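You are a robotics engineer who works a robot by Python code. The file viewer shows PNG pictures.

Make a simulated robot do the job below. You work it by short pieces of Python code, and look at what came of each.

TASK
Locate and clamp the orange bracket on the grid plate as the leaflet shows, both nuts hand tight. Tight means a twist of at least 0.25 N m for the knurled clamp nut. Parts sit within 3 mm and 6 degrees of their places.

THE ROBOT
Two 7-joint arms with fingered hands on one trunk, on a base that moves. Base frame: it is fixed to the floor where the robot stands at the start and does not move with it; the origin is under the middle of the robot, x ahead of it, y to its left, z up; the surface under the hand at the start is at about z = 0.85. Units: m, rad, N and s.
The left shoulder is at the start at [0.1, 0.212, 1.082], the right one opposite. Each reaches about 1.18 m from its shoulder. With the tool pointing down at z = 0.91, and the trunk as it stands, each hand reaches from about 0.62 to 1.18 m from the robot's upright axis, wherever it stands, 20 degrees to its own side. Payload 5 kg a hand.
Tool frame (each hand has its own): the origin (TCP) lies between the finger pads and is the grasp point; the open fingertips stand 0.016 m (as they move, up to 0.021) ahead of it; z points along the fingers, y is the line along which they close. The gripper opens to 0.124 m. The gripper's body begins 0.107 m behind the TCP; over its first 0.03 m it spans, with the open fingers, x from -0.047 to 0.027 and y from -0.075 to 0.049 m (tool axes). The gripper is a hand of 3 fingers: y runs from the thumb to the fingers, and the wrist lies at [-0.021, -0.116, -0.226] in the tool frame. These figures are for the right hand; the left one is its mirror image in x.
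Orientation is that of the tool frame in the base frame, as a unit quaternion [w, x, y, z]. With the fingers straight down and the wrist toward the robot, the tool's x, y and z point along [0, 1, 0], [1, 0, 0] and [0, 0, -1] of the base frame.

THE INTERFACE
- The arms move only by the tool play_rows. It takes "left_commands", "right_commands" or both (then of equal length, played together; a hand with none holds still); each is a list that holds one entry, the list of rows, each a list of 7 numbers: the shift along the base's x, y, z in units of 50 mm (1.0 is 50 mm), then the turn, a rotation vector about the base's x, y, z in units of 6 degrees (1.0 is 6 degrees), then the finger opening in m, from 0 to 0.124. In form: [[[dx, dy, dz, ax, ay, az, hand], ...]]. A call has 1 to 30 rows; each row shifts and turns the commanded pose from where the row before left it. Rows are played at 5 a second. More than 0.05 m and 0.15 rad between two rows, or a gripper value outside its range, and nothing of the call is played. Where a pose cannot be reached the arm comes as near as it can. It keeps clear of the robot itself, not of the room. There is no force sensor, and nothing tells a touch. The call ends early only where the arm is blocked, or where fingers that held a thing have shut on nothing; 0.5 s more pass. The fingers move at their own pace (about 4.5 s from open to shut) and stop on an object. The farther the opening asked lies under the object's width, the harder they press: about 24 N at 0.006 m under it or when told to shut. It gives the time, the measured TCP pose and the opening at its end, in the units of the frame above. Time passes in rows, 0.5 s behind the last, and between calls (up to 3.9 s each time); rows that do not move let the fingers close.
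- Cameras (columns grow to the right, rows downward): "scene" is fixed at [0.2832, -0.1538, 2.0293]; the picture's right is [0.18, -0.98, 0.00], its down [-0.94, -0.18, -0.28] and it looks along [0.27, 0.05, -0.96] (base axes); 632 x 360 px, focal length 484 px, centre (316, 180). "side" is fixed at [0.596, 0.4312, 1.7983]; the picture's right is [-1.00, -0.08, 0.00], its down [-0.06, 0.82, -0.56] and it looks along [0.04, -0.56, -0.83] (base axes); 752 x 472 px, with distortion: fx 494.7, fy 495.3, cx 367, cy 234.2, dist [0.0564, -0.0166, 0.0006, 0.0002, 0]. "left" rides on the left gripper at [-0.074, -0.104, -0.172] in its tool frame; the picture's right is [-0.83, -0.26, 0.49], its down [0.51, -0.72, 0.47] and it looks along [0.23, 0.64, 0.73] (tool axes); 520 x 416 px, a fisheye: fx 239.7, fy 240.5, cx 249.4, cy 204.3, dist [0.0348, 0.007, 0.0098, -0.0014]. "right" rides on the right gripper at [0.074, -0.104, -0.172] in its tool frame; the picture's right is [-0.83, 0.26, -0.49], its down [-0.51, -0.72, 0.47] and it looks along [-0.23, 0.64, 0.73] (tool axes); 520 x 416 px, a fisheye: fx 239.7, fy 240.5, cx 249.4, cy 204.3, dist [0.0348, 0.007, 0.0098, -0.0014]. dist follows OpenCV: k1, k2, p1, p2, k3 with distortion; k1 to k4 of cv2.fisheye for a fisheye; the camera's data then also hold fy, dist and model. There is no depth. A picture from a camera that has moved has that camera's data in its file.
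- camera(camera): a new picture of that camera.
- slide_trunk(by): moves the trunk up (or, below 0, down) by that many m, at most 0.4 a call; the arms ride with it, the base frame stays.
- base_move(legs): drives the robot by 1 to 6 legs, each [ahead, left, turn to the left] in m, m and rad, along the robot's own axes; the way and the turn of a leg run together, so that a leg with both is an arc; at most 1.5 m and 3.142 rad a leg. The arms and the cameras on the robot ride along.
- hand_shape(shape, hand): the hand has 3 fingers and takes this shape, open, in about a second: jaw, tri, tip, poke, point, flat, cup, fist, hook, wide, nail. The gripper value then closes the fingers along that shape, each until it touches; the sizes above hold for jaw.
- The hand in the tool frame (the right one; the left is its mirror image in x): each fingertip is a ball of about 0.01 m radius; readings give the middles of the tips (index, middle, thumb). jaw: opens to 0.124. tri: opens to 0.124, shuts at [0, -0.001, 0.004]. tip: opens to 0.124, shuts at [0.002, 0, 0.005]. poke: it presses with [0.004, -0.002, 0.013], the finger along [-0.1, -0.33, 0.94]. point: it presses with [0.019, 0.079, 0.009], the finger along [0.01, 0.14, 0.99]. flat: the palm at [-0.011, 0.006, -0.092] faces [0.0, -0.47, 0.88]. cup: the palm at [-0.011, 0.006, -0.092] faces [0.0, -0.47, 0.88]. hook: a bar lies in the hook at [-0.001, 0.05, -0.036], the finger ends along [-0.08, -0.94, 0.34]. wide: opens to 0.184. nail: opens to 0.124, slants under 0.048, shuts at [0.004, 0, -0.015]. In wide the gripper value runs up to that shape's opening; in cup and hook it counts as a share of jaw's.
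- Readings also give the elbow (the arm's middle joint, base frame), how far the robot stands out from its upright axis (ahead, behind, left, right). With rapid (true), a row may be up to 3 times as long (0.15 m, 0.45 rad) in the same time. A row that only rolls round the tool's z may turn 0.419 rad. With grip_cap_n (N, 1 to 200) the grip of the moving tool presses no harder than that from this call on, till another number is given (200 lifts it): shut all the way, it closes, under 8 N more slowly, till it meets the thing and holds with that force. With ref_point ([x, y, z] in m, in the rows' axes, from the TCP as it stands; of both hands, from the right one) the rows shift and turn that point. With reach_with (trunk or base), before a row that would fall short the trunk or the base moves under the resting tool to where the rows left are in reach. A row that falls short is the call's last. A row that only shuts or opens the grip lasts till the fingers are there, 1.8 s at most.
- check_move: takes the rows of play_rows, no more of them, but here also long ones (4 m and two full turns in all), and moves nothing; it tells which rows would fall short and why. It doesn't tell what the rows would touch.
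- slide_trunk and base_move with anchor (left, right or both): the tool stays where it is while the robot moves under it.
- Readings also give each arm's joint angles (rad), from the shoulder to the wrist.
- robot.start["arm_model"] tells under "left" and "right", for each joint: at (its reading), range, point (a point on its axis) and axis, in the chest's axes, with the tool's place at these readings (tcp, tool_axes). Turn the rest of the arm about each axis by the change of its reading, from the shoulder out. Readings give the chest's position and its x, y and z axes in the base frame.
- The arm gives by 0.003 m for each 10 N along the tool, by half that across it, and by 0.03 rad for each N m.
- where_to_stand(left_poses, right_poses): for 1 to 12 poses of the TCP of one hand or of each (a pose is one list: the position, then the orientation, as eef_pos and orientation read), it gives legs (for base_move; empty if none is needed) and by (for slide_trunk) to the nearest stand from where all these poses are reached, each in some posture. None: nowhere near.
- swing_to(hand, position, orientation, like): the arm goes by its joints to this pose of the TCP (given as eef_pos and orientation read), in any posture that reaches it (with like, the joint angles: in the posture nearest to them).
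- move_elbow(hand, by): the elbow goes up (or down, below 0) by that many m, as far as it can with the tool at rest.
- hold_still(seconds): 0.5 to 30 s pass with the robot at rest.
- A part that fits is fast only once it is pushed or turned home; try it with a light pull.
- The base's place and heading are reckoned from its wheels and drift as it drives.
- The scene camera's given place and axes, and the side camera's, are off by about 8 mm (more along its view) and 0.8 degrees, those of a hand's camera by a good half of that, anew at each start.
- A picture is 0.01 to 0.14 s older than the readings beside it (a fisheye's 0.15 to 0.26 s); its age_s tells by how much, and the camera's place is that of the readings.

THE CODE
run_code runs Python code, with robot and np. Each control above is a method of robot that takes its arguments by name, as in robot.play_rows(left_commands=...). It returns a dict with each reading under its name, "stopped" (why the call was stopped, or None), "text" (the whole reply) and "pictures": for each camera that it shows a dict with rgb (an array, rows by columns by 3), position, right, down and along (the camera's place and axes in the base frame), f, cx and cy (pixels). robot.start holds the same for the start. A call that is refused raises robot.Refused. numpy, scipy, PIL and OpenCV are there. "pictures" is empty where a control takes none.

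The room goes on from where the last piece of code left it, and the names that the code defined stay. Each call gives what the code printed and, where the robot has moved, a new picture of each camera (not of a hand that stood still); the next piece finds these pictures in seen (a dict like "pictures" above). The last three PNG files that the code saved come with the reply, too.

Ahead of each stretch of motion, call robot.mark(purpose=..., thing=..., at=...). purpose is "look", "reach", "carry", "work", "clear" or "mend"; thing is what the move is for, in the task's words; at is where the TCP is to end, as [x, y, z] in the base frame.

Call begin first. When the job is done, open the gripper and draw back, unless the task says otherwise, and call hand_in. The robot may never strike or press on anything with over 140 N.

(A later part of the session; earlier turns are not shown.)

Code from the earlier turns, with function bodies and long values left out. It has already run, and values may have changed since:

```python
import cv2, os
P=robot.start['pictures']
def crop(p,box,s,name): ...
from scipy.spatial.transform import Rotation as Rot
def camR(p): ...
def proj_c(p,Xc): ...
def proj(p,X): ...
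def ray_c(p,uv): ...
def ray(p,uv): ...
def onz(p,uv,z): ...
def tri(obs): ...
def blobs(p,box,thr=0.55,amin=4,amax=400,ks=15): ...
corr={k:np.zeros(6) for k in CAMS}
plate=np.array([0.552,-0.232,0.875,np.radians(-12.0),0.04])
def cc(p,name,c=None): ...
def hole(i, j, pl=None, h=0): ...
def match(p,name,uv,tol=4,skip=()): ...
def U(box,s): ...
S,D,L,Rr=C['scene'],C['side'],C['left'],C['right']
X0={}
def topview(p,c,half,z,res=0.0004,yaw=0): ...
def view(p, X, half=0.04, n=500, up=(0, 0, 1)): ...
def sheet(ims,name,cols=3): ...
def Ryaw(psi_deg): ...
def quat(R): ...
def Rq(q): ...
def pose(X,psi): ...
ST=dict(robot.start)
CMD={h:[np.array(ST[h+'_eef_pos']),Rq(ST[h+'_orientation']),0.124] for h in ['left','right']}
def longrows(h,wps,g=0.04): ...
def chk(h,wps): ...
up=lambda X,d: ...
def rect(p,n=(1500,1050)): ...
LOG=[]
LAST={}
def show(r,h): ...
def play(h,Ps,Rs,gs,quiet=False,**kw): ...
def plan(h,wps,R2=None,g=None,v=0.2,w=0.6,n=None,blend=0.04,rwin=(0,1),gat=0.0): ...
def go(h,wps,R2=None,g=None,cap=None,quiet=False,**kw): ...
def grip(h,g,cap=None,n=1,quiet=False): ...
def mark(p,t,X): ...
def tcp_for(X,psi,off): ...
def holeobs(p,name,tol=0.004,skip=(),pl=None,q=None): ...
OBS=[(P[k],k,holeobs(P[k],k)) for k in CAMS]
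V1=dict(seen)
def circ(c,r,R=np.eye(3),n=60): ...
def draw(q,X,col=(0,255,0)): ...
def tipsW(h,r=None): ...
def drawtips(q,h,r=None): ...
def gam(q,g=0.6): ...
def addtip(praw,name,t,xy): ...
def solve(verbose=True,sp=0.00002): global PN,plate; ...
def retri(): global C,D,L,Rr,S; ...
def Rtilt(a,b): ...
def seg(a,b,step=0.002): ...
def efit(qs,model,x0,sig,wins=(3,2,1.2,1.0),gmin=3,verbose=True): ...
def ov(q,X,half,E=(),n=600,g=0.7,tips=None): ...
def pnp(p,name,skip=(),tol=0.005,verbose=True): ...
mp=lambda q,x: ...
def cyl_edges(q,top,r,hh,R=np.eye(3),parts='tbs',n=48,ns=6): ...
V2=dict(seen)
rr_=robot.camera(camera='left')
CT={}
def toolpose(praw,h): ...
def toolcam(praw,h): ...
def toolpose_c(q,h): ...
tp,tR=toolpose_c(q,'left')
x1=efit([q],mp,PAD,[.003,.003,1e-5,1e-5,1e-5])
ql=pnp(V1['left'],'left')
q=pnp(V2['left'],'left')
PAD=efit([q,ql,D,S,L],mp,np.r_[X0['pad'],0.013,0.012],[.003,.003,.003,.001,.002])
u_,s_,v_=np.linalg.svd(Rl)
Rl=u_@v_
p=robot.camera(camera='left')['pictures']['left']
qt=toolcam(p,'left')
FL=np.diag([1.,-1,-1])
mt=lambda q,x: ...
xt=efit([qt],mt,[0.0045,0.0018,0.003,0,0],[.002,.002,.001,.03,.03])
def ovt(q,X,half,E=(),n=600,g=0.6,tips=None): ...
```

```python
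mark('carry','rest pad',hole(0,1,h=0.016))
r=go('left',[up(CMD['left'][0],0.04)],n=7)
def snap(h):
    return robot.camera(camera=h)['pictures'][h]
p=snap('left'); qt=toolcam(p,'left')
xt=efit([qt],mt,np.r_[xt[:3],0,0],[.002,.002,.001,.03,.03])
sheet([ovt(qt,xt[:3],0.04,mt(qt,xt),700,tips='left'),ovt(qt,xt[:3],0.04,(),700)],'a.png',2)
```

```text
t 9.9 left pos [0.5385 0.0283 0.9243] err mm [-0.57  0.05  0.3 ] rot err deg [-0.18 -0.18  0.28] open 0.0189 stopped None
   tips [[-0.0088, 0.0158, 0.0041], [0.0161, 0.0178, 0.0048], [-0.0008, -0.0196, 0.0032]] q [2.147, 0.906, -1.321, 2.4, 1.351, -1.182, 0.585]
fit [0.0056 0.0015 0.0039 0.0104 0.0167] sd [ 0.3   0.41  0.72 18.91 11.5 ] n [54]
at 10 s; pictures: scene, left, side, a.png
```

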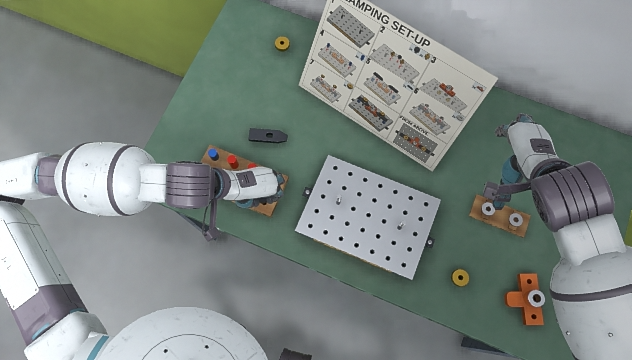

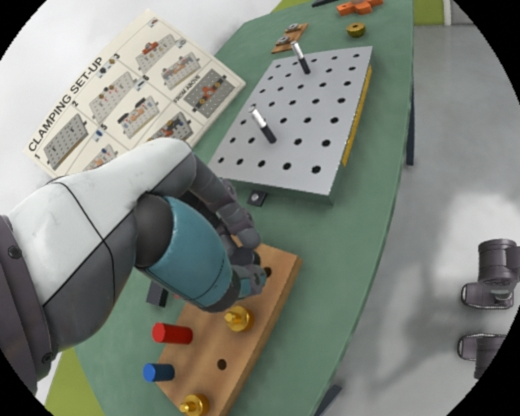

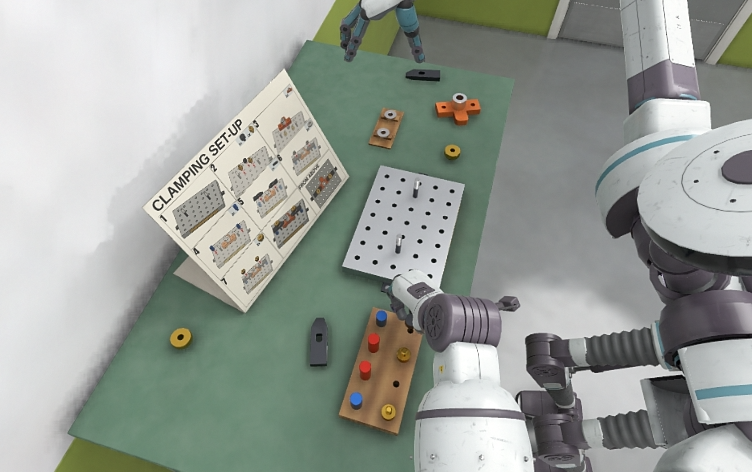

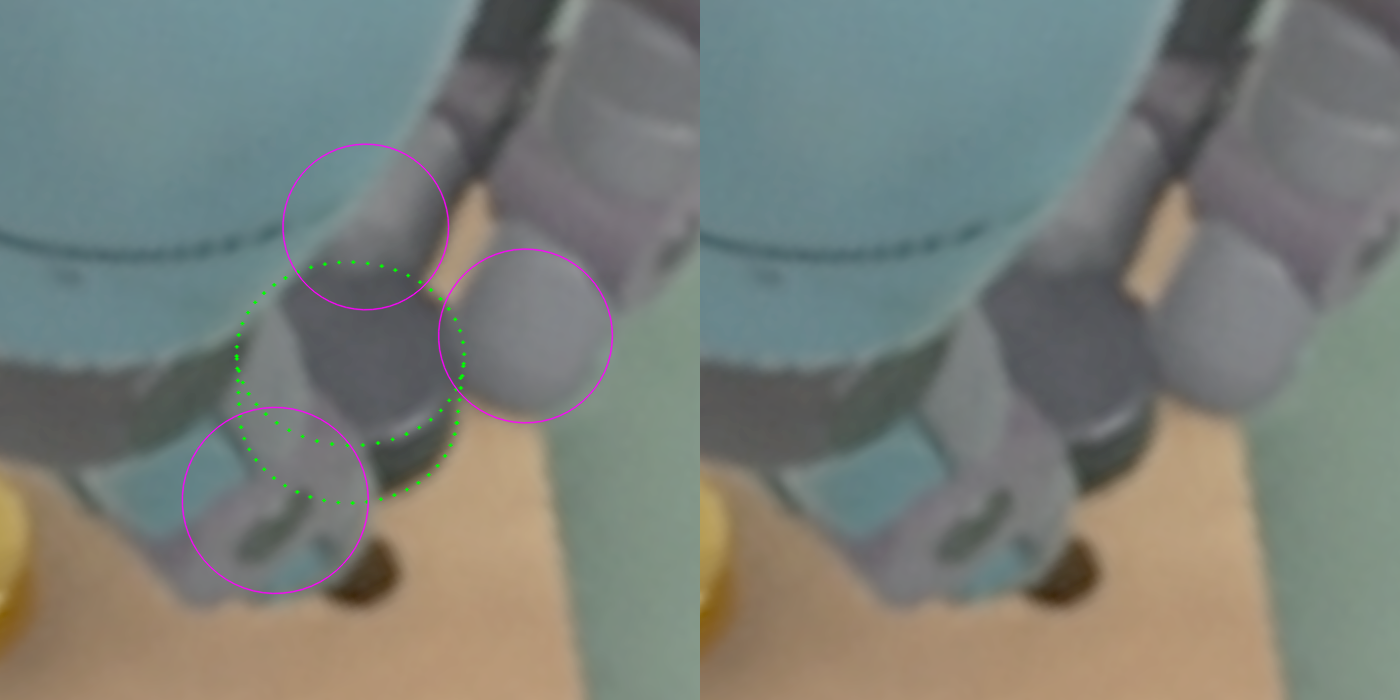

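```python
T=tcp_for(hole(0,1,h=0.012+0.024),-12,xt[:3])
r=go('left',[[0.545,0.0,0.99],[T[0],T[1],0.99],T],-12,v=0.22,rwin=(0.1,0.8),blend=0.05)
p=snap('left'); qt=toolcam(p,'left'); qd=cc(snap('side'),'side')
xt=efit([qt],mt,np.r_[xt[:3],0,0],[.002,.002,.001,.03,.03])
q=pnp(p,'left'); tp,tR=toolpose_c(q,'left'); Xw=tp+tR@xt[:3]
print('tcp',tp,'pad',Xw,'d mm',(Xw-hole(0,1))*1e3)
sheet([ovt(qt,xt[:3],0.04,mt(qt,xt),700),ov(qd,Xw,0.04,cyl_edges(qd,Xw,0.013,0.012),700)],'a.png',2)
```

```text
t 13.0 left pos [ 0.5936 -0.239   0.9127] err mm [-2.01  1.49 -1.07] rot err deg [0.   0.   0.23] open 0.0189 stopped None
   tips [[-0.0088, 0.0158, 0.0041], [0.0161, 0.0178, 0.0048], [-0.0008, -0.0196, 0.0032]] q [2.314, 0.133, -1.538, 1.99, 1.044, -1.62, 1.635]
fit [ 0.0057  0.0013  0.0044 -0.003   0.0038] sd [ 0.31  0.42  0.69 24.91 18.49] n [45]
pnp left 22 [ 0.91 -1.32 -0.22 -1.94 -0.45 -0.23] res 0.14
tcp [ 0.594  -0.2398  0.9138] pad [ 0.5965 -0.2345  0.9095] d mm [-1.7872  0.8269 35.5971]
at 13 s; pictures: scene, left, side, a.png
```

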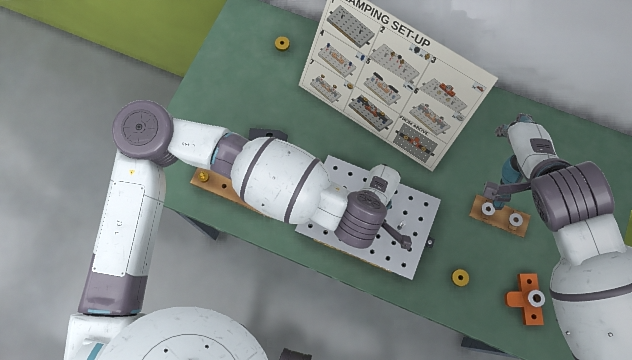

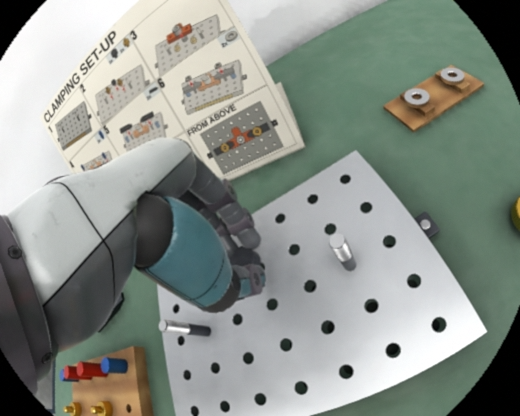

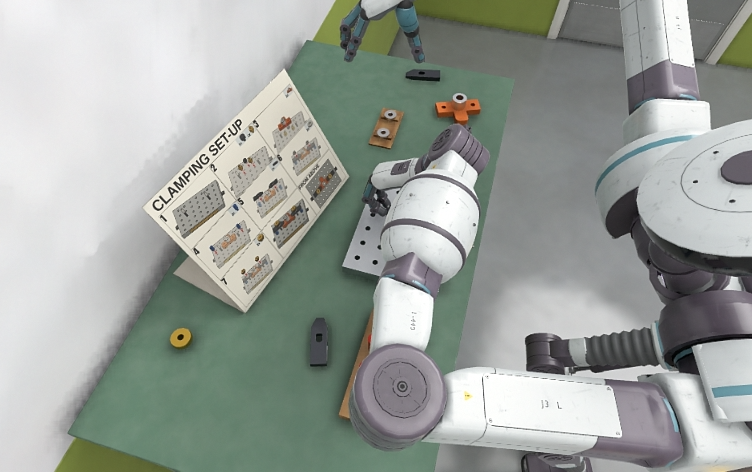

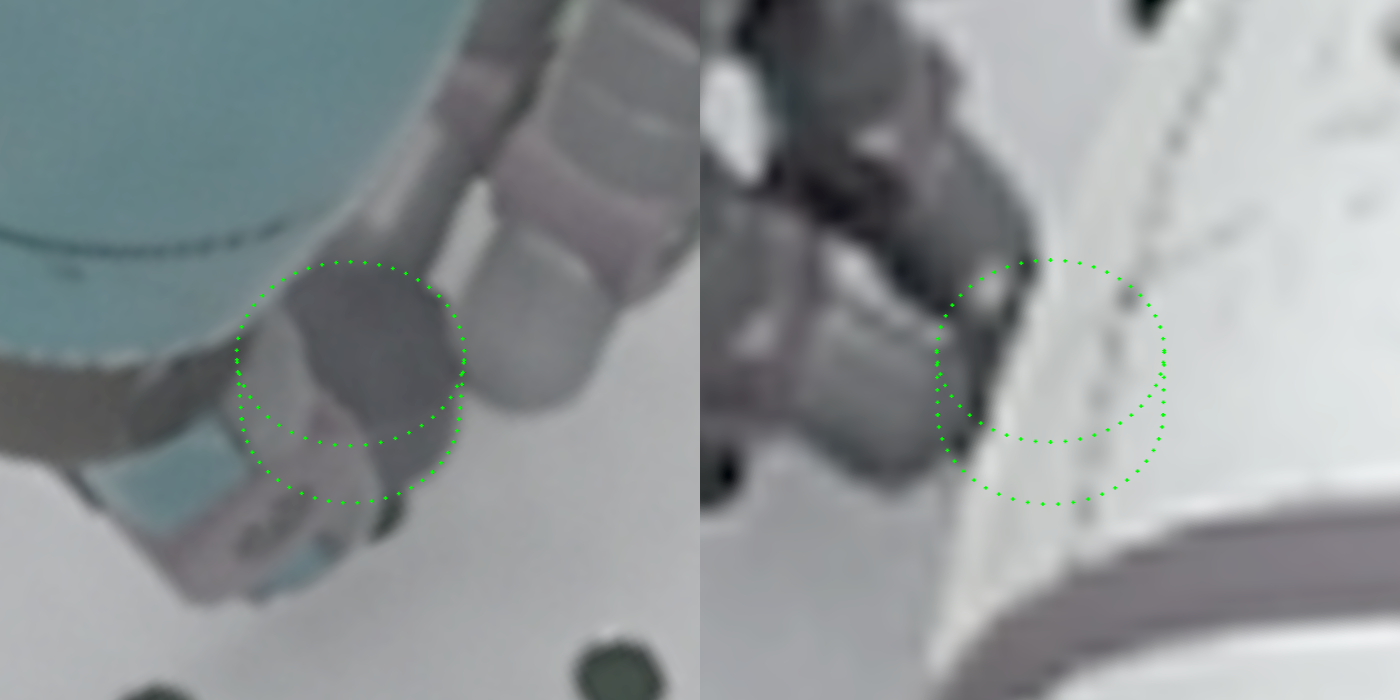

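```python
OBS.append((p,'left',q['m']))
def where(h,model,x0,sig,target,verbose=True):
    global p,q,qt,xt,tp,tR
    p=snap(h); qt=toolcam(p,h)
    xt=efit([qt],model,x0,sig,wins=(2,1.2,1.0),verbose=verbose) if model else np.array(x0)
    q=pnp(p,h,verbose=verbose); tp,tR=toolpose_c(q,h); Xw=tp+tR@xt[:3]
    print('tcp-cmd mm',((tp-CMD[h][0])*1e3).round(2),'rot',np.degrees(Rot.from_matrix(tR@CMD[h][1].T).as_rotvec()).round(2),'part-target mm',((Xw-target)*1e3).round(2))
    return Xw-target
XP=np.array([0.0054,0.0012,0.0038,0,0]); SG=[.002,.002,.0002,.01,.01]
d=where('left',mt,XP,SG,hole(0,1,h=0.012))
r=go('left',[CMD['left'][0]-[d[0],d[1],0.0065]],n=3)
d=where('left',mt,XP,SG,hole(0,1,h=0.012))
sheet([ovt(qt,xt[:3],0.04,mt(qt,xt),600)],'a.png',1)
```

```text
fit [ 0.0056  0.0012  0.0038 -0.0007 -0.0007] sd [0.14 0.19 0.2  9.38 8.8 ] n [49]
pnp left 22 [ 0.9  -1.32 -0.22 -1.95 -0.45 -0.22] res 0.15
tcp-cmd mm [-1.57  0.65  0.08] rot [0.05 0.07 0.2 ] part-target mm [-1.92  0.73 24.14]
t 13.9 left pos [ 0.5963 -0.2398  0.9091] err mm [-1.23  1.42  1.83] rot err deg [0.   0.   0.23] open 0.019 stopped None
   tips [[-0.0088, 0.0158, 0.0041], [0.0149, 0.0178, 0.0048], [-0.0008, -0.0196, 0.0032]] q [2.307, 0.129, -1.545, 1.983, 1.035, -1.614, 1.634]
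fit [ 0.0055  0.001   0.0038 -0.0019 -0.0016] sd [0.13 0.2  0.2  9.51 8.78] n [43]
pnp left 22 [ 1.08 -0.97  1.9  -3.74 -1.33  0.1 ] res 0.14
tcp-cmd mm [-1.53  0.01  0.81] rot [0.07 0.07 0.19] part-target mm [-0.17 -0.65 18.37]
at 14 s; pictures: scene, left, side, a.png
```

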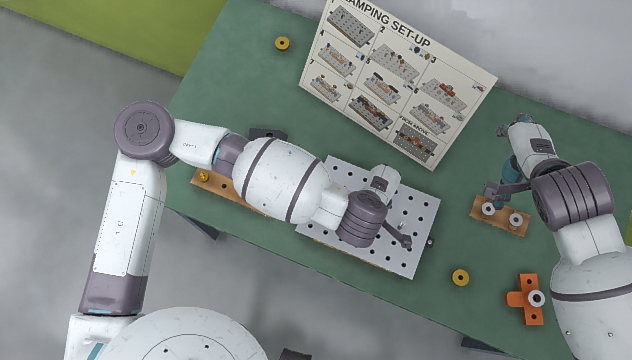

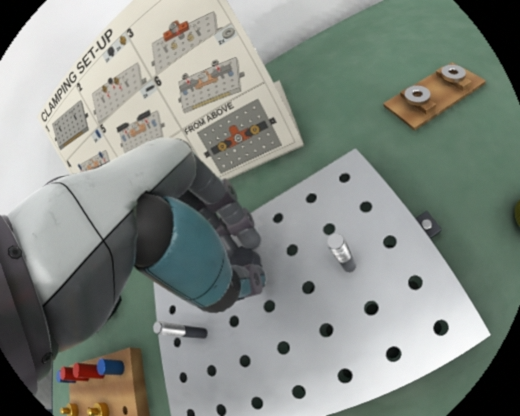

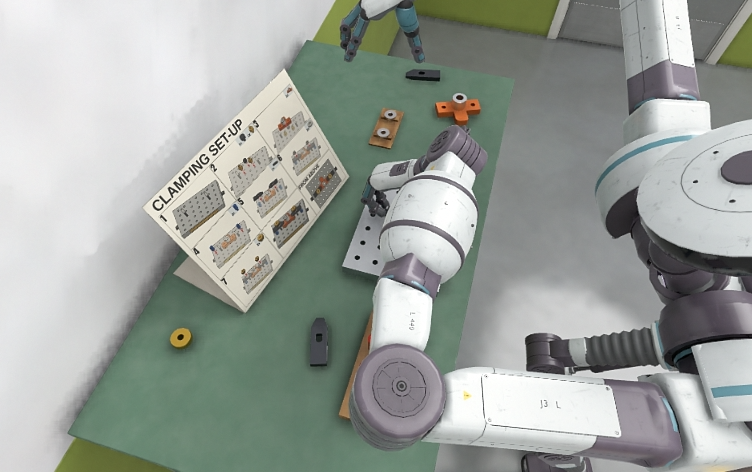

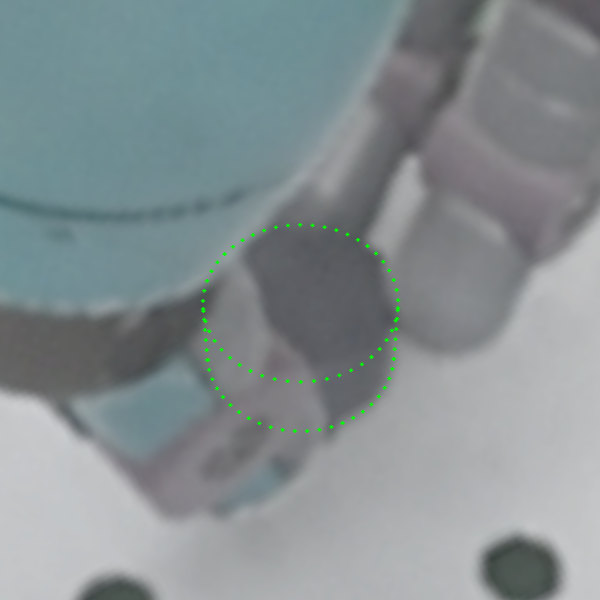

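```python
c=CMD['left'][0]
r=go('left',[c-[d[0],d[1],0.002],c-[d[0],d[1],0.0095]],n=4,blend=0.001)
d=where('left',mt,XP,[.002,.002,.001,.05,.05],hole(0,1,h=0.012))
sheet([ovt(qt,xt[:3],0.04,mt(qt,xt),600)],'a.png',1)
```

```text
t 14.9 left pos [ 0.5964 -0.239   0.8992] err mm [-1.3   1.57  1.43] rot err deg [0.   0.   0.23] open 0.019 stopped None
   tips [[-0.0088, 0.0158, 0.0041], [0.0147, 0.018, 0.0043], [-0.0008, -0.0196, 0.0032]] q [2.295, 0.131, -1.553, 1.986, 1.019, -1.609, 1.639]
fit [ 0.0058  0.0017  0.0044  0.0097 -0.0138] sd [ 0.33  0.43  0.74 26.48 21.05] n [47]
pnp left 19 [ 1.45 -1.14 -1.88 -3.18 -0.48  1.08] res 0.23
tcp-cmd mm [-1.61  0.32  2.1 ] rot [0.07 0.1  0.2 ] part-target mm [0.61 0.43 9.55]
at 15 s; pictures: scene, left, side, a.png
```

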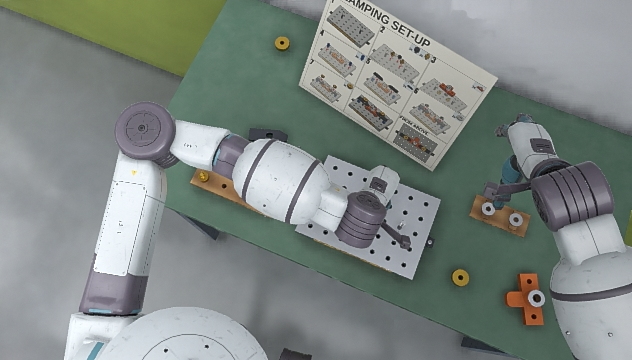

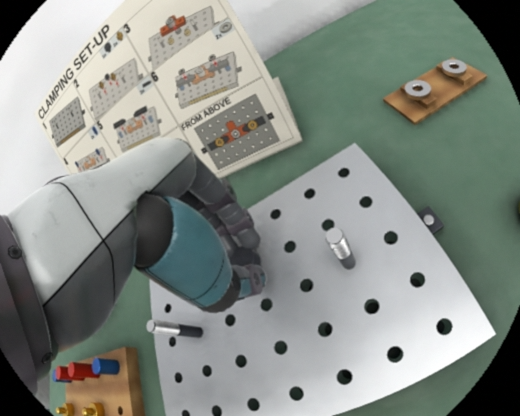

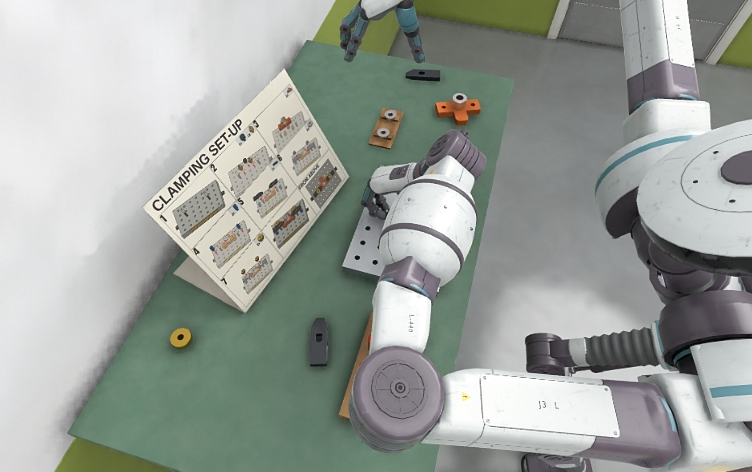

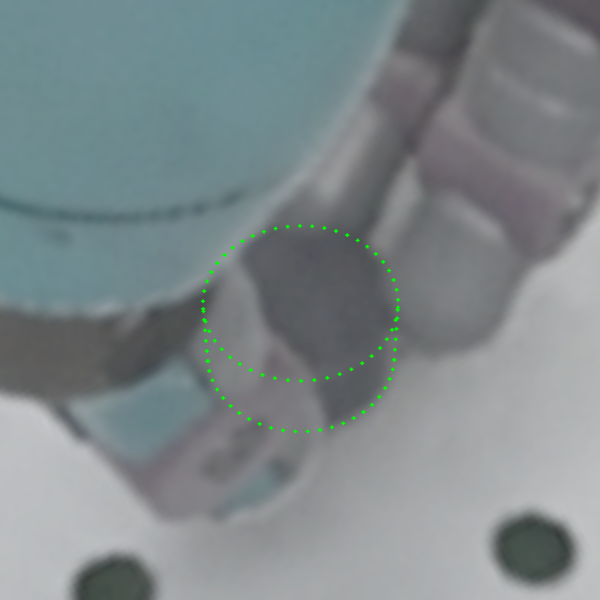

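```python
c=CMD['left'][0]
r=go('left',[c-[0.0002,0.0,0.0105]],n=5)
d=where('left',mt,XP,[.002,.002,.0005,.05,.05],hole(0,1,h=0.012))
sheet([ovt(qt,xt[:3],0.04,mt(qt,xt),600)],'a.png',1)
```

```text
t 16.2 left pos [ 0.5954 -0.2396  0.891 ] err mm [-2.1   0.97  3.73] rot err deg [-0.09 -0.07  0.23] open 0.019 stopped None
   tips [[-0.0088, 0.0158, 0.0041], [0.0147, 0.018, 0.0043], [-0.0008, -0.0196, 0.0032]] q [2.292, 0.131, -1.569, 1.988, 1.009, -1.599, 1.648]
fit [ 0.0058  0.0015  0.004  -0.0038 -0.0484] sd [ 0.23  0.3   0.45 26.21 20.7 ] n [50]
pnp left 19 [ 1.38  0.94 -0.46 -2.18 -1.62  1.04] res 1.11
tcp-cmd mm [-1.52  0.25  3.32] rot [-0.02  0.05  0.19] part-target mm [0.37 0.42 0.71]
at 16 s; pictures: scene, left, side, a.png
```

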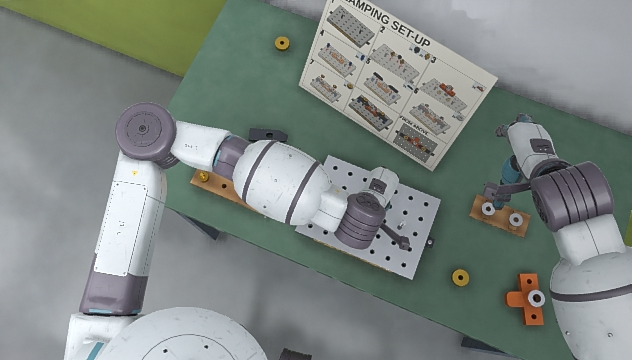

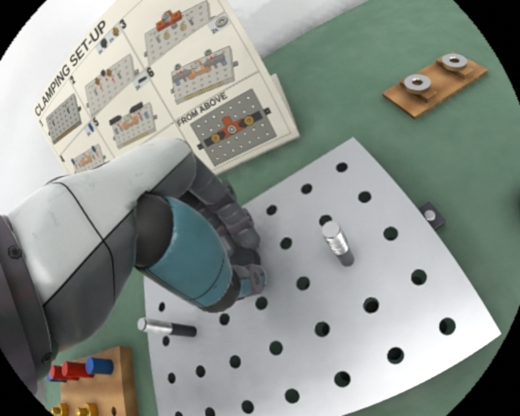

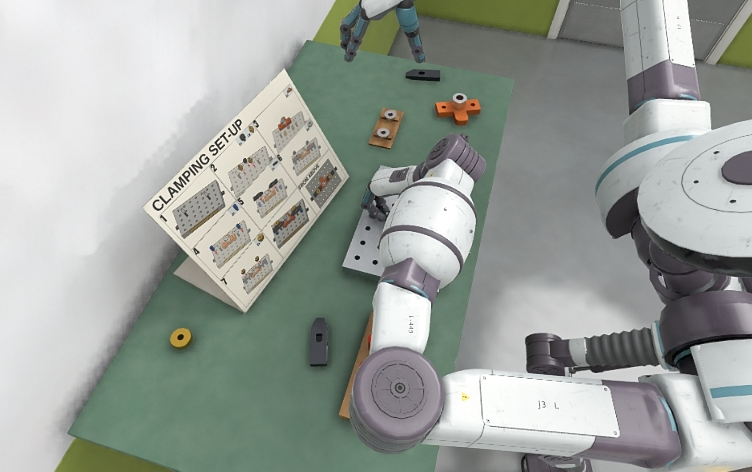

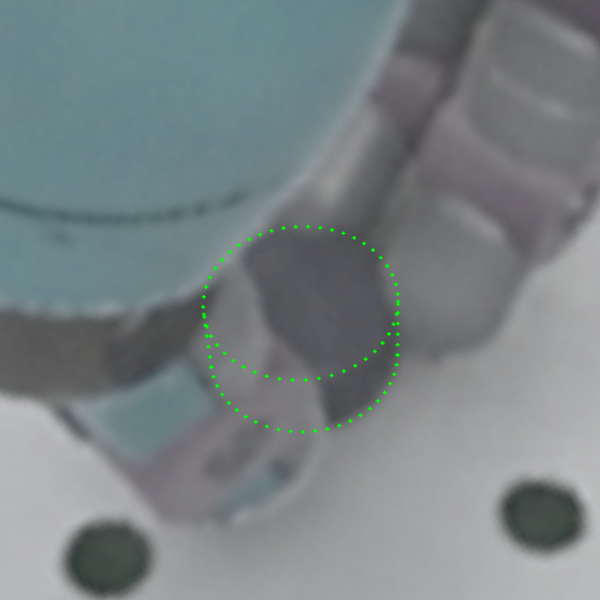

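```python
solve(verbose=False); retri(); print(plate,corr['left']*1e3)
q1=pnp(V1['left'],'left'); q2=pnp(V2['left'],'left')
PIN2=efit([D,S,L],mp,np.r_[X0['pin2'][:2],0.8819,0.013,0.012],[.003,.003,.0002,.0002,.0002])
PIN1=efit([D,S,L],mp,np.r_[X0['pin1'][:2],0.8819,0.013,0.012],[.003,.003,.0002,.0002,.0002])
BL1=efit([D,S,L,q2],mp,np.r_[X0['blue1'][:2],0.8999,0.011,0.030],[.003,.003,.002,.001,.001])
BL2=efit([cc(V2['side'],'side'),S,L],mp,np.r_[X0['blue2'][:2],0.8999,0.011,0.030],[.003,.003,.002,.001,.001])
c=CMD['left'][0]
mark('clear','rest pad',up(c,0.09))
r=play('left',[up(c,0.0015),up(c,0.003),up(c,0.004)],[CMD['left'][1]]*3,[0.036]*3)
OFFL=np.array([0.0045,0.001,0])
T=tcp_for([PIN2[0],PIN2[1],0.8845],-57,OFFL)
mark('reach','locating pin',T)
r=go('left',[[c[0],c[1],0.985],[T[0],T[1],0.985],up(T,0.035)],-57,0.036,v=0.25,rwin=(0.15,0.85),blend=0.05)
p=snap('left'); q=pnp(p,'left'); tp,tR=toolpose_c(q,'left')
x1=efit([q],mp,PIN2,[.003,.003,1e-5,1e-5,1e-5]); print('pin in tool',tR.T@(x1[:3]-tp),'tcp-cmd',tp-CMD['left'][0])
qs=cc(snap('scene'),'scene'); qd=cc(snap('side'),'side')
x=efit([qs,qd,q],mp,np.r_[hole(0,1,h=.012),.013,.012],[.003,.003,.003,1e-5,1e-5]); print('pad',(x[:3]-hole(0,1,h=.012))*1e3)
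sheet([ov(q,x1[:3],0.04,mp(q,x1),500),ov(q,x[:3],0.04,mp(q,x),500),ov(qd,x[:3],0.04,mp(qd,x),500)],'a.png',3)
```

```text
[ 0.559  -0.2267  0.8741 -0.2107  0.04  ] [ 0.0155 -3.2683  5.3531 -4.5751  4.9745  9.2804]
pnp left 29 [-1.24  0.06 -0.47  1.01  0.98 -0.14] res 0.16
pnp left 18 [ 0.07  0.92  0.09 -1.09  0.79  0.53] res 0.12
fit [0.5542 0.084  0.8819 0.0122 0.012 ] sd [0.09 0.09 0.18 0.06 0.19] n [71, 76, 82]
fit [0.5771 0.1915 0.8819 0.0123 0.012 ] sd [0.08 0.1  0.18 0.06 0.2 ] n [66, 62, 70]
fit [0.6356 0.1788 0.9004 0.0107 0.0307] sd [0.07 0.05 0.1  0.04 0.16] n [83, 82, 83, 82]
fit [0.6012 0.0173 0.9    0.0106 0.0299] sd [0.08 0.08 0.29 0.05 0.43] n [83, 83, 81]
t 17.3 left pos [ 0.5957 -0.2397  0.8913] err mm [-1.8   0.87  0.03] rot err deg [0.   0.   0.23] open 0.0361 stopped None
   tips [[-0.0091, 0.0255, 0.0049], [0.0159, 0.0281, 0.0039], [-0.0003, -0.0291, 0.0029]] q [2.292, 0.131, -1.567, 1.988, 1.011, -1.6, 1.646]
t 20.5 left pos [0.5475 0.0849 0.9199] err mm [-2.42  2.51  0.4 ] rot err deg [ 0.17 -0.19 -0.01] open 0.0384 stopped None
   tips [[-0.0094, 0.0274, 0.0047], [0.0159, 0.028, 0.0055], [-0.0003, -0.0291, 0.0029]] q [2.131, 1.045, -1.312, 2.384, 1.454, -1.129, 0.382]
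pnp left 9 [-0.68 -0.94 -0.5   2.14 -0.18  1.12] res 0.12
fit [0.5527 0.0835 0.8819 0.0122 0.012 ] sd [0.09 0.12 0.01 0.01 0.01] n [54]
pin in tool [0.0041 0.003  0.0404] tcp-cmd [-0.0023  0.0013  0.0028]
fit [ 0.5981 -0.2348  0.8873  0.013   0.012 ] sd [0.09 0.12 0.13 0.01 0.01] n [78, 80, 81]
pad [0.0163 0.276  1.1326]
at 21 s; pictures: scene, left, side, a.png
```

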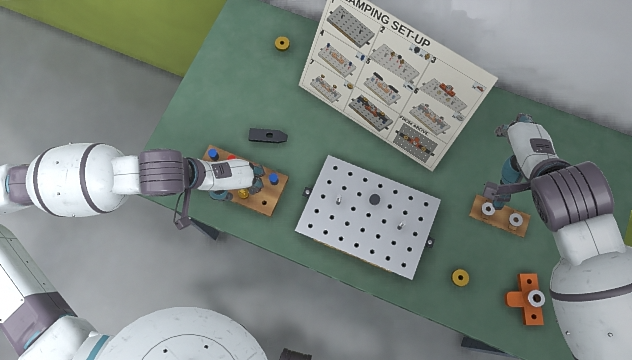

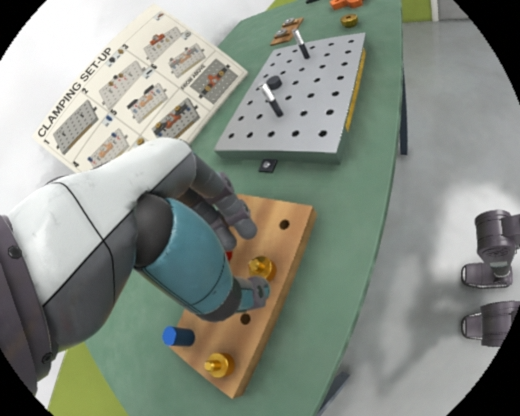

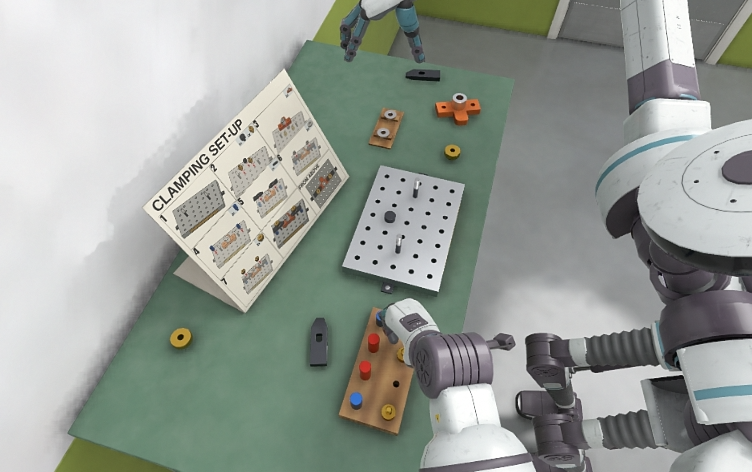

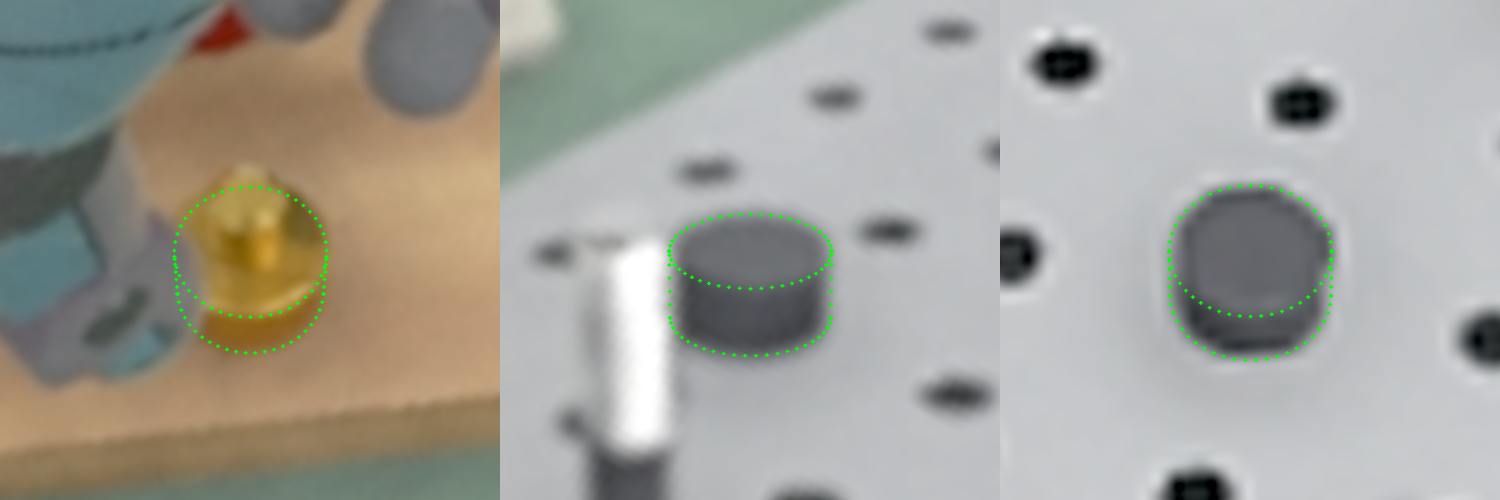

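```python
print(LAST['robot x, y, heading'],LAST['chest position'])
ERR={'left':np.array([-0.0023,0.0015,0.0012]),'right':np.zeros(3)}
T=tcp_for([0.5540,0.0838,0.8850],-57,OFFL)-ERR['left']
r=go('left',[up(T,0.022),T],n=6,blend=0.01)
p=snap('left'); q=pnp(p,'left'); tp,tR=toolpose_c(q,'left'); print(tp,'pin in tool',tR.T@(PIN2[:3]-tp))
sheet([ov(q,PIN2[:3],0.04,cyl_edges(q,PIN2[:3],.013,.012),700)],'a.png',1)
```

```text
[-0.0025, 0.0015, -0.0] [0.0842, -0.0007, 1.0944]
t 22.2 left pos [0.5504 0.0807 0.886 ] err mm [-1.58  0.01  2.2 ] rot err deg [ 0.1  -0.33 -0.01] open 0.0382 stopped None
   tips [[-0.0094, 0.0274, 0.0047], [0.0159, 0.028, 0.0055], [-0.0003, -0.0291, 0.0029]] q [2.091, 1.045, -1.361, 2.389, 1.375, -1.082, 0.389]
pnp left 12 [ 0.5   0.59  0.87 -1.24  1.28  1.66] res 0.11
[0.5503 0.0807 0.8855] pin in tool [ 0.0051 -0.0007  0.0036]
at 22 s; pictures: scene, left, side, a.png
```

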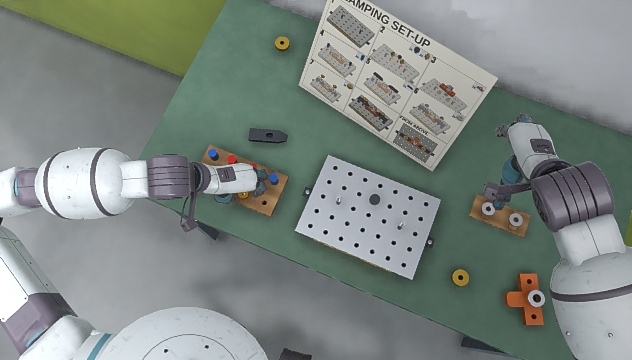

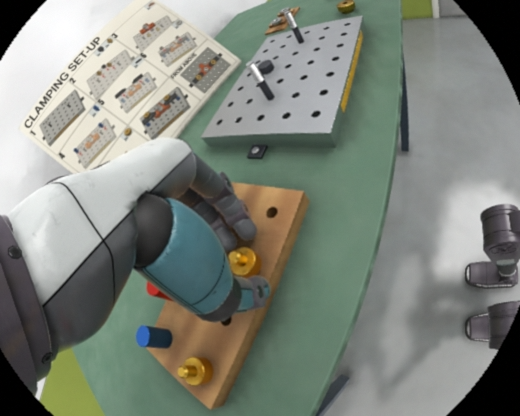

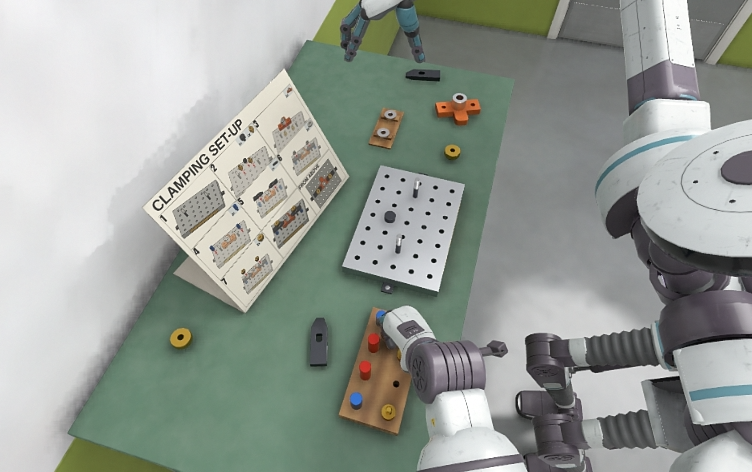

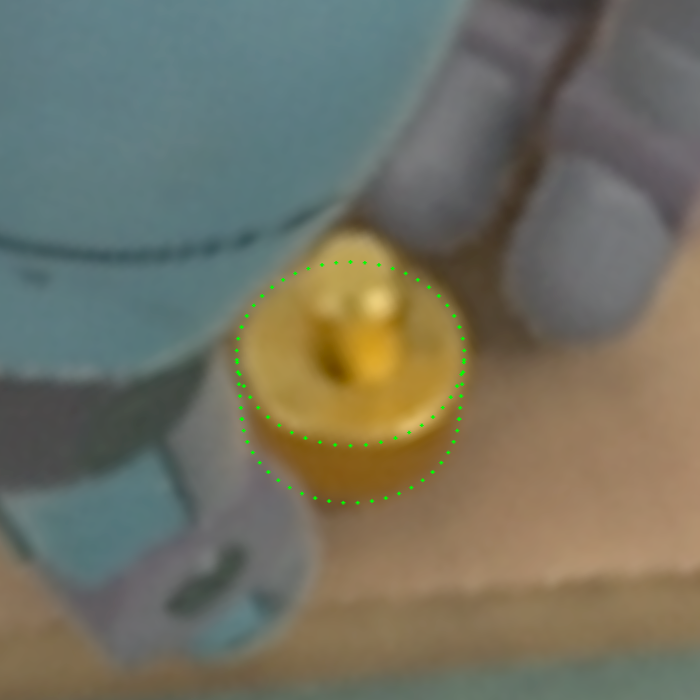

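```python
c=CMD['left'][0]+CMD['left'][1]@[0,-0.0013,0]
r=play('left',[c]*4,[CMD['left'][1]]*4,[0.014]*4,grip_cap_n=14)
def mpin(q,x):
    R=Rtilt(x[3],x[4])@FL
    E=cyl_edges(q,x[:3],0.013,0.012,R)
    return E
d=where('left',mpin,XP,SG,PIN2[:3]); im0=ovt(qt,xt[:3],0.035,mpin(qt,xt),600)
mark('carry','locating pin',hole(-1,0,h=0.016))
r=go('left',[up(c,0.025)],n=4)
assert LAST['left_opening']>0.016
T=tcp_for(hole(-1,0,h=0.012+0.022),-15,XP[:3])-[-0.0016,0.0003,0.001]
r=go('left',[[c[0],c[1],0.99],[T[0],T[1],0.99],T],-15,v=0.25,rwin=(0.15,0.75),blend=0.04)
d=where('left',mpin,XP,SG,hole(-1,0,h=0.012))
x=efit([q],mp,np.r_[hole(0,1,h=.012),.013,.012],[.0003,.0003,.003,1e-5,1e-5]); print('pad',(x[:3]-hole(0,1,h=.012))*1e3)
sheet([im0,ovt(qt,xt[:3],0.035,mpin(qt,xt),600)],'a.png',2)
```

```text
t 23.5 left pos [0.5485 0.0826 0.8867] err mm [-2.77  0.82  2.9 ] rot err deg [ 0.39 -0.12 -0.01] open 0.019 stopped None
   tips [[-0.0091, 0.0174, 0.004], [0.0162, 0.0178, 0.0052], [-0.0015, -0.0194, 0.003]] q [2.093, 1.047, -1.361, 2.389, 1.379, -1.087, 0.387]
fit [0.005  0.0015 0.0038 0.0023 0.002 ] sd [0.12 0.17 0.2  9.16 8.39] n [53]
pnp left 9 [-0.75  1.08 -0.38  0.53  0.23  1.34] res 0.1
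tcp-cmd mm [-2.36  0.76  2.01] rot [ 0.33 -0.06 -0.01] part-target mm [-0.26  0.02  0.15]
t 24.7 left pos [0.5504 0.0828 0.909 ] err mm [-0.87  1.02  0.2 ] rot err deg [ 0.28 -0.15 -0.01] open 0.0181 stopped None
   tips [[-0.0078, 0.017, 0.004], [0.0152, 0.0189, 0.0048], [-0.0015, -0.0194, 0.003]] q [2.121, 1.044, -1.328, 2.384, 1.429, -1.115, 0.384]
t 28.2 left pos [ 0.5499 -0.2692  0.9116] err mm [0.25 1.86 0.66] rot err deg [ 0.09  0.07 -0.11] open 0.017 stopped None
   tips [[-0.0086, 0.0179, 0.0048], [0.0166, 0.0185, 0.0046], [-0.0004, -0.0188, 0.0032]] q [2.347, 0.058, -1.555, 2.011, 1.072, -1.611, 1.686]
fit [0.0067 0.0021 0.0038 0.0032 0.0018] sd [0.13 0.18 0.2  9.16 8.48] n [50]
pnp left 18 [ 1.46 -0.36 -0.57 -1.57  0.61 -0.46] res 0.17
tcp-cmd mm [-0.29  0.09  1.27] rot [ 0.1   0.26 -0.07] part-target mm [ 2.46  0.81 22.22]
fit [ 0.5982 -0.2353  0.8856  0.013   0.012 ] sd [0.28 0.23 0.48 0.01 0.01] n [18]
pad [ 0.0704 -0.1613 -0.5763]
at 28 s; pictures: scene, left, side, a.png
```

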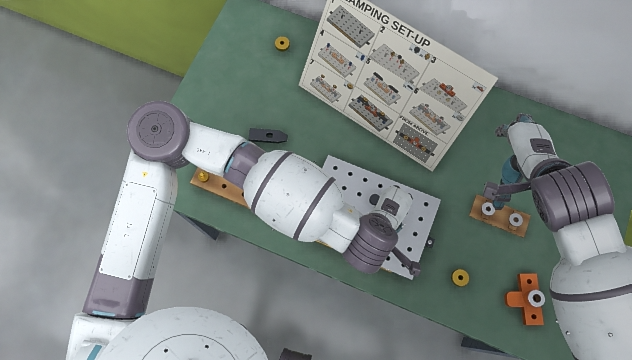

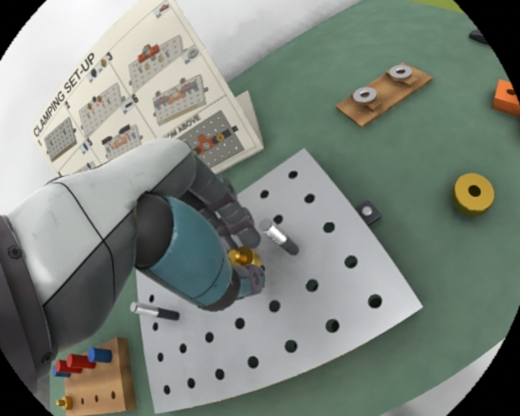

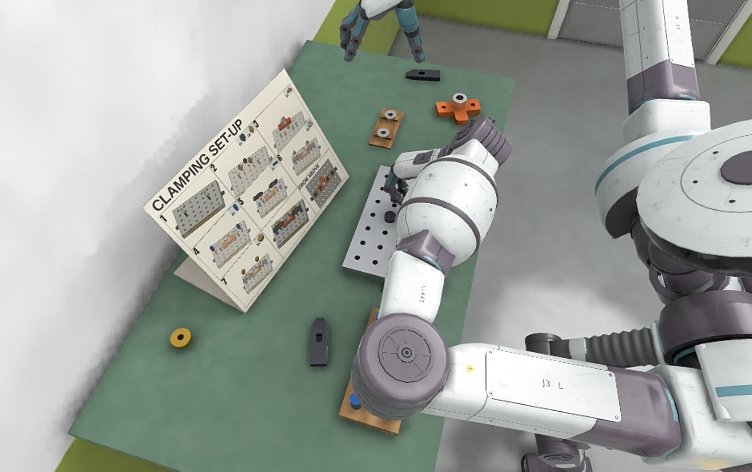

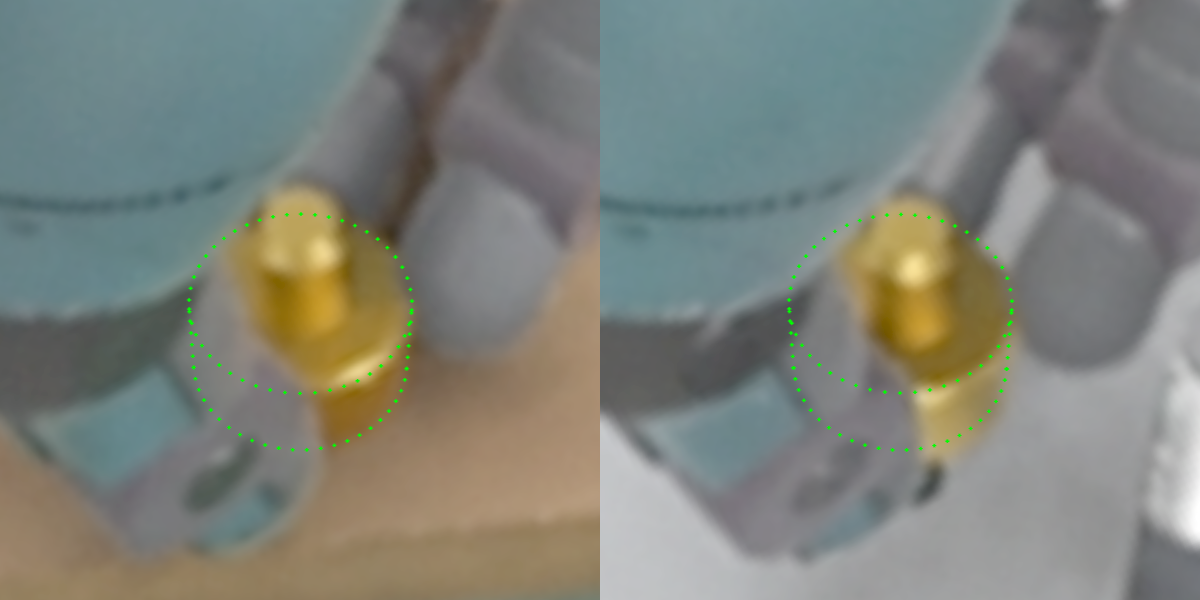

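```python
def chroma(q,f):
    q2={k:v for k,v in q.items() if k!='_sp'}; a=q['rgb'].astype(float); g=np.clip(f(a[...,0],a[...,1],a[...,2]),0,255)
    q2['rgb']=np.repeat(g[...,None],3,2).astype(np.uint8); return q2
gold=lambda r,g,b:(r-b)*2.0
def mpin(q,x):
    R=Rtilt(x[3],x[4])@FL; ax=R[:,2]
    E=cyl_edges(q,x[:3]-0.0005*ax,0.013,0.011,R,parts='kbs')
    E+=cyl_edges(q,x[:3]+0.0145*ax,0.005,0.0145,R,parts='ks',n=24)
    return E
xa=np.array([0.0050,0.0015,0.0038,0,0]); xb=np.array([0.0056,0.0016,0.0038,0,0])
qg=chroma(qt,gold)
x=efit([qt],mpin,xb,[.002,.002,.0002,.05,.05],wins=(1.5,1,1))
a0=dict(im0); a0['rgb']=im0['rgb'].copy()
for e in mpin(qt,xa):
    for u in proj(a0,e[0]): cv2.circle(a0['rgb'],(int(u[0]),int(u[1])),1,(255,0,0),-1)
sheet([a0,ovt(qt,xa[:3],0.035,mpin(qt,xa),600),ovt(qg,xa[:3],0.035,mpin(qt,x),600),ovt(qt,xa[:3],0.035,mpin(qt,x),600)],'a.png',2)
```

```text
fit [ 0.0049  0.0012  0.0038 -0.0354 -0.0228] sd [ 0.13  0.16  0.2  10.57 10.25] n [52]
at 28 s; pictures: a.png
```

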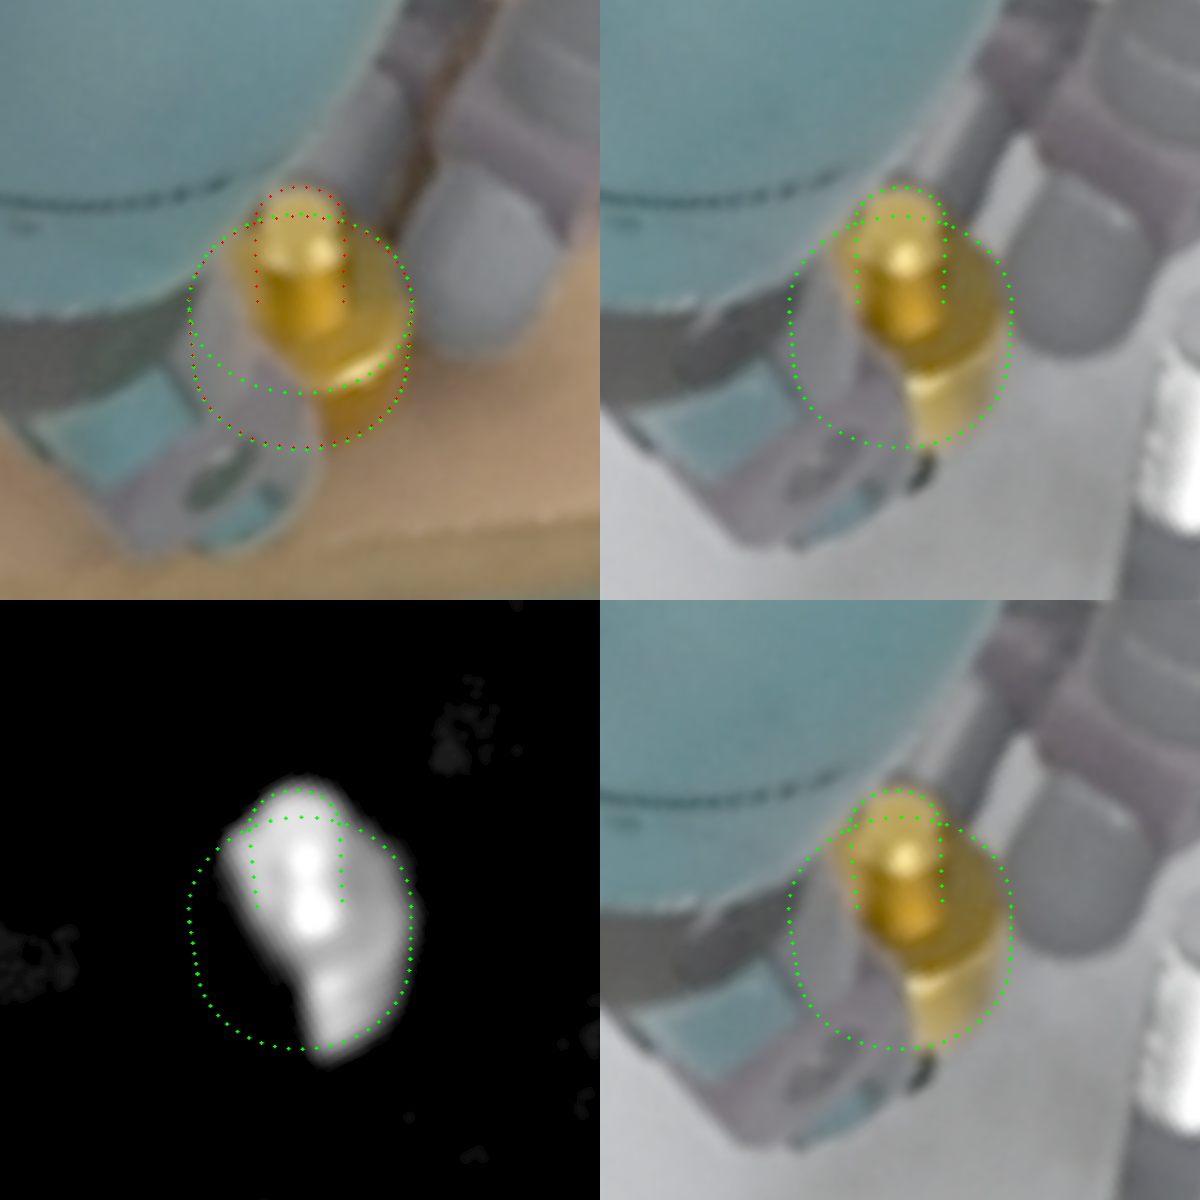

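```python
d=where('left',None,xa,SG,hole(-1,0,h=0.012))
c=CMD['left'][0]
r=go('left',[c-[d[0],d[1],0.006]],n=3)
d=where('left',None,xa,SG,hole(-1,0,h=0.012))
if np.hypot(d[0],d[1])<0.001:
    c=CMD['left'][0]
    r=go('left',[c-[d[0]*.7,d[1]*.7,0.002],c-[d[0]*.7,d[1]*.7,0.011]],n=4,blend=0.001)
    d=where('left',None,xa,SG,hole(-1,0,h=0.012))
sheet([ovt(qt,xa[:3],0.035,mpin(qt,xa),600)],'a.png',1)
```

```text
pnp left 18 [ 1.46 -0.36 -0.57 -1.59  0.62 -0.46] res 0.17
tcp-cmd mm [-0.29  0.09  1.27] rot [ 0.1   0.26 -0.07] part-target mm [ 1.48 -0.67 22.27]
t 29.2 left pos [ 0.5481 -0.2703  0.9069] err mm [-0.07  0.09  1.96] rot err deg [ 0.09  0.07 -0.11] open 0.0169 stopped None
   tips [[-0.0078, 0.0175, 0.0049], [0.0166, 0.0185, 0.0046], [-0.0004, -0.0188, 0.0032]] q [2.34, 0.056, -1.562, 2.014, 1.061, -1.611, 1.695]
pnp left 18 [ 0.21 -0.53  0.91 -0.37  0.59 -0.19] res 0.16
tcp-cmd mm [-0.67 -0.19  0.84] rot [ 0.09  0.27 -0.04] part-target mm [-0.38 -0.27 15.84]
t 30.3 left pos [ 0.5479 -0.2709  0.8951] err mm [-0.53 -0.7   1.16] rot err deg [ 0.09  0.07 -0.11] open 0.017 stopped None
   tips [[-0.0078, 0.0175, 0.0049], [0.0144, 0.0179, 0.0052], [-0.0004, -0.0188, 0.0032]] q [2.325, 0.056, -1.576, 2.018, 1.04, -1.606, 1.702]
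pnp left 17 [ 0.46 -1.03  0.71 -1.78  1.27  1.81] res 0.12
tcp-cmd mm [-0.18 -0.17  0.94] rot [ 0.05  0.2  -0.06] part-target mm [ 0.39 -0.07  4.93]
at 30 s; pictures: scene, left, side, a.png
```

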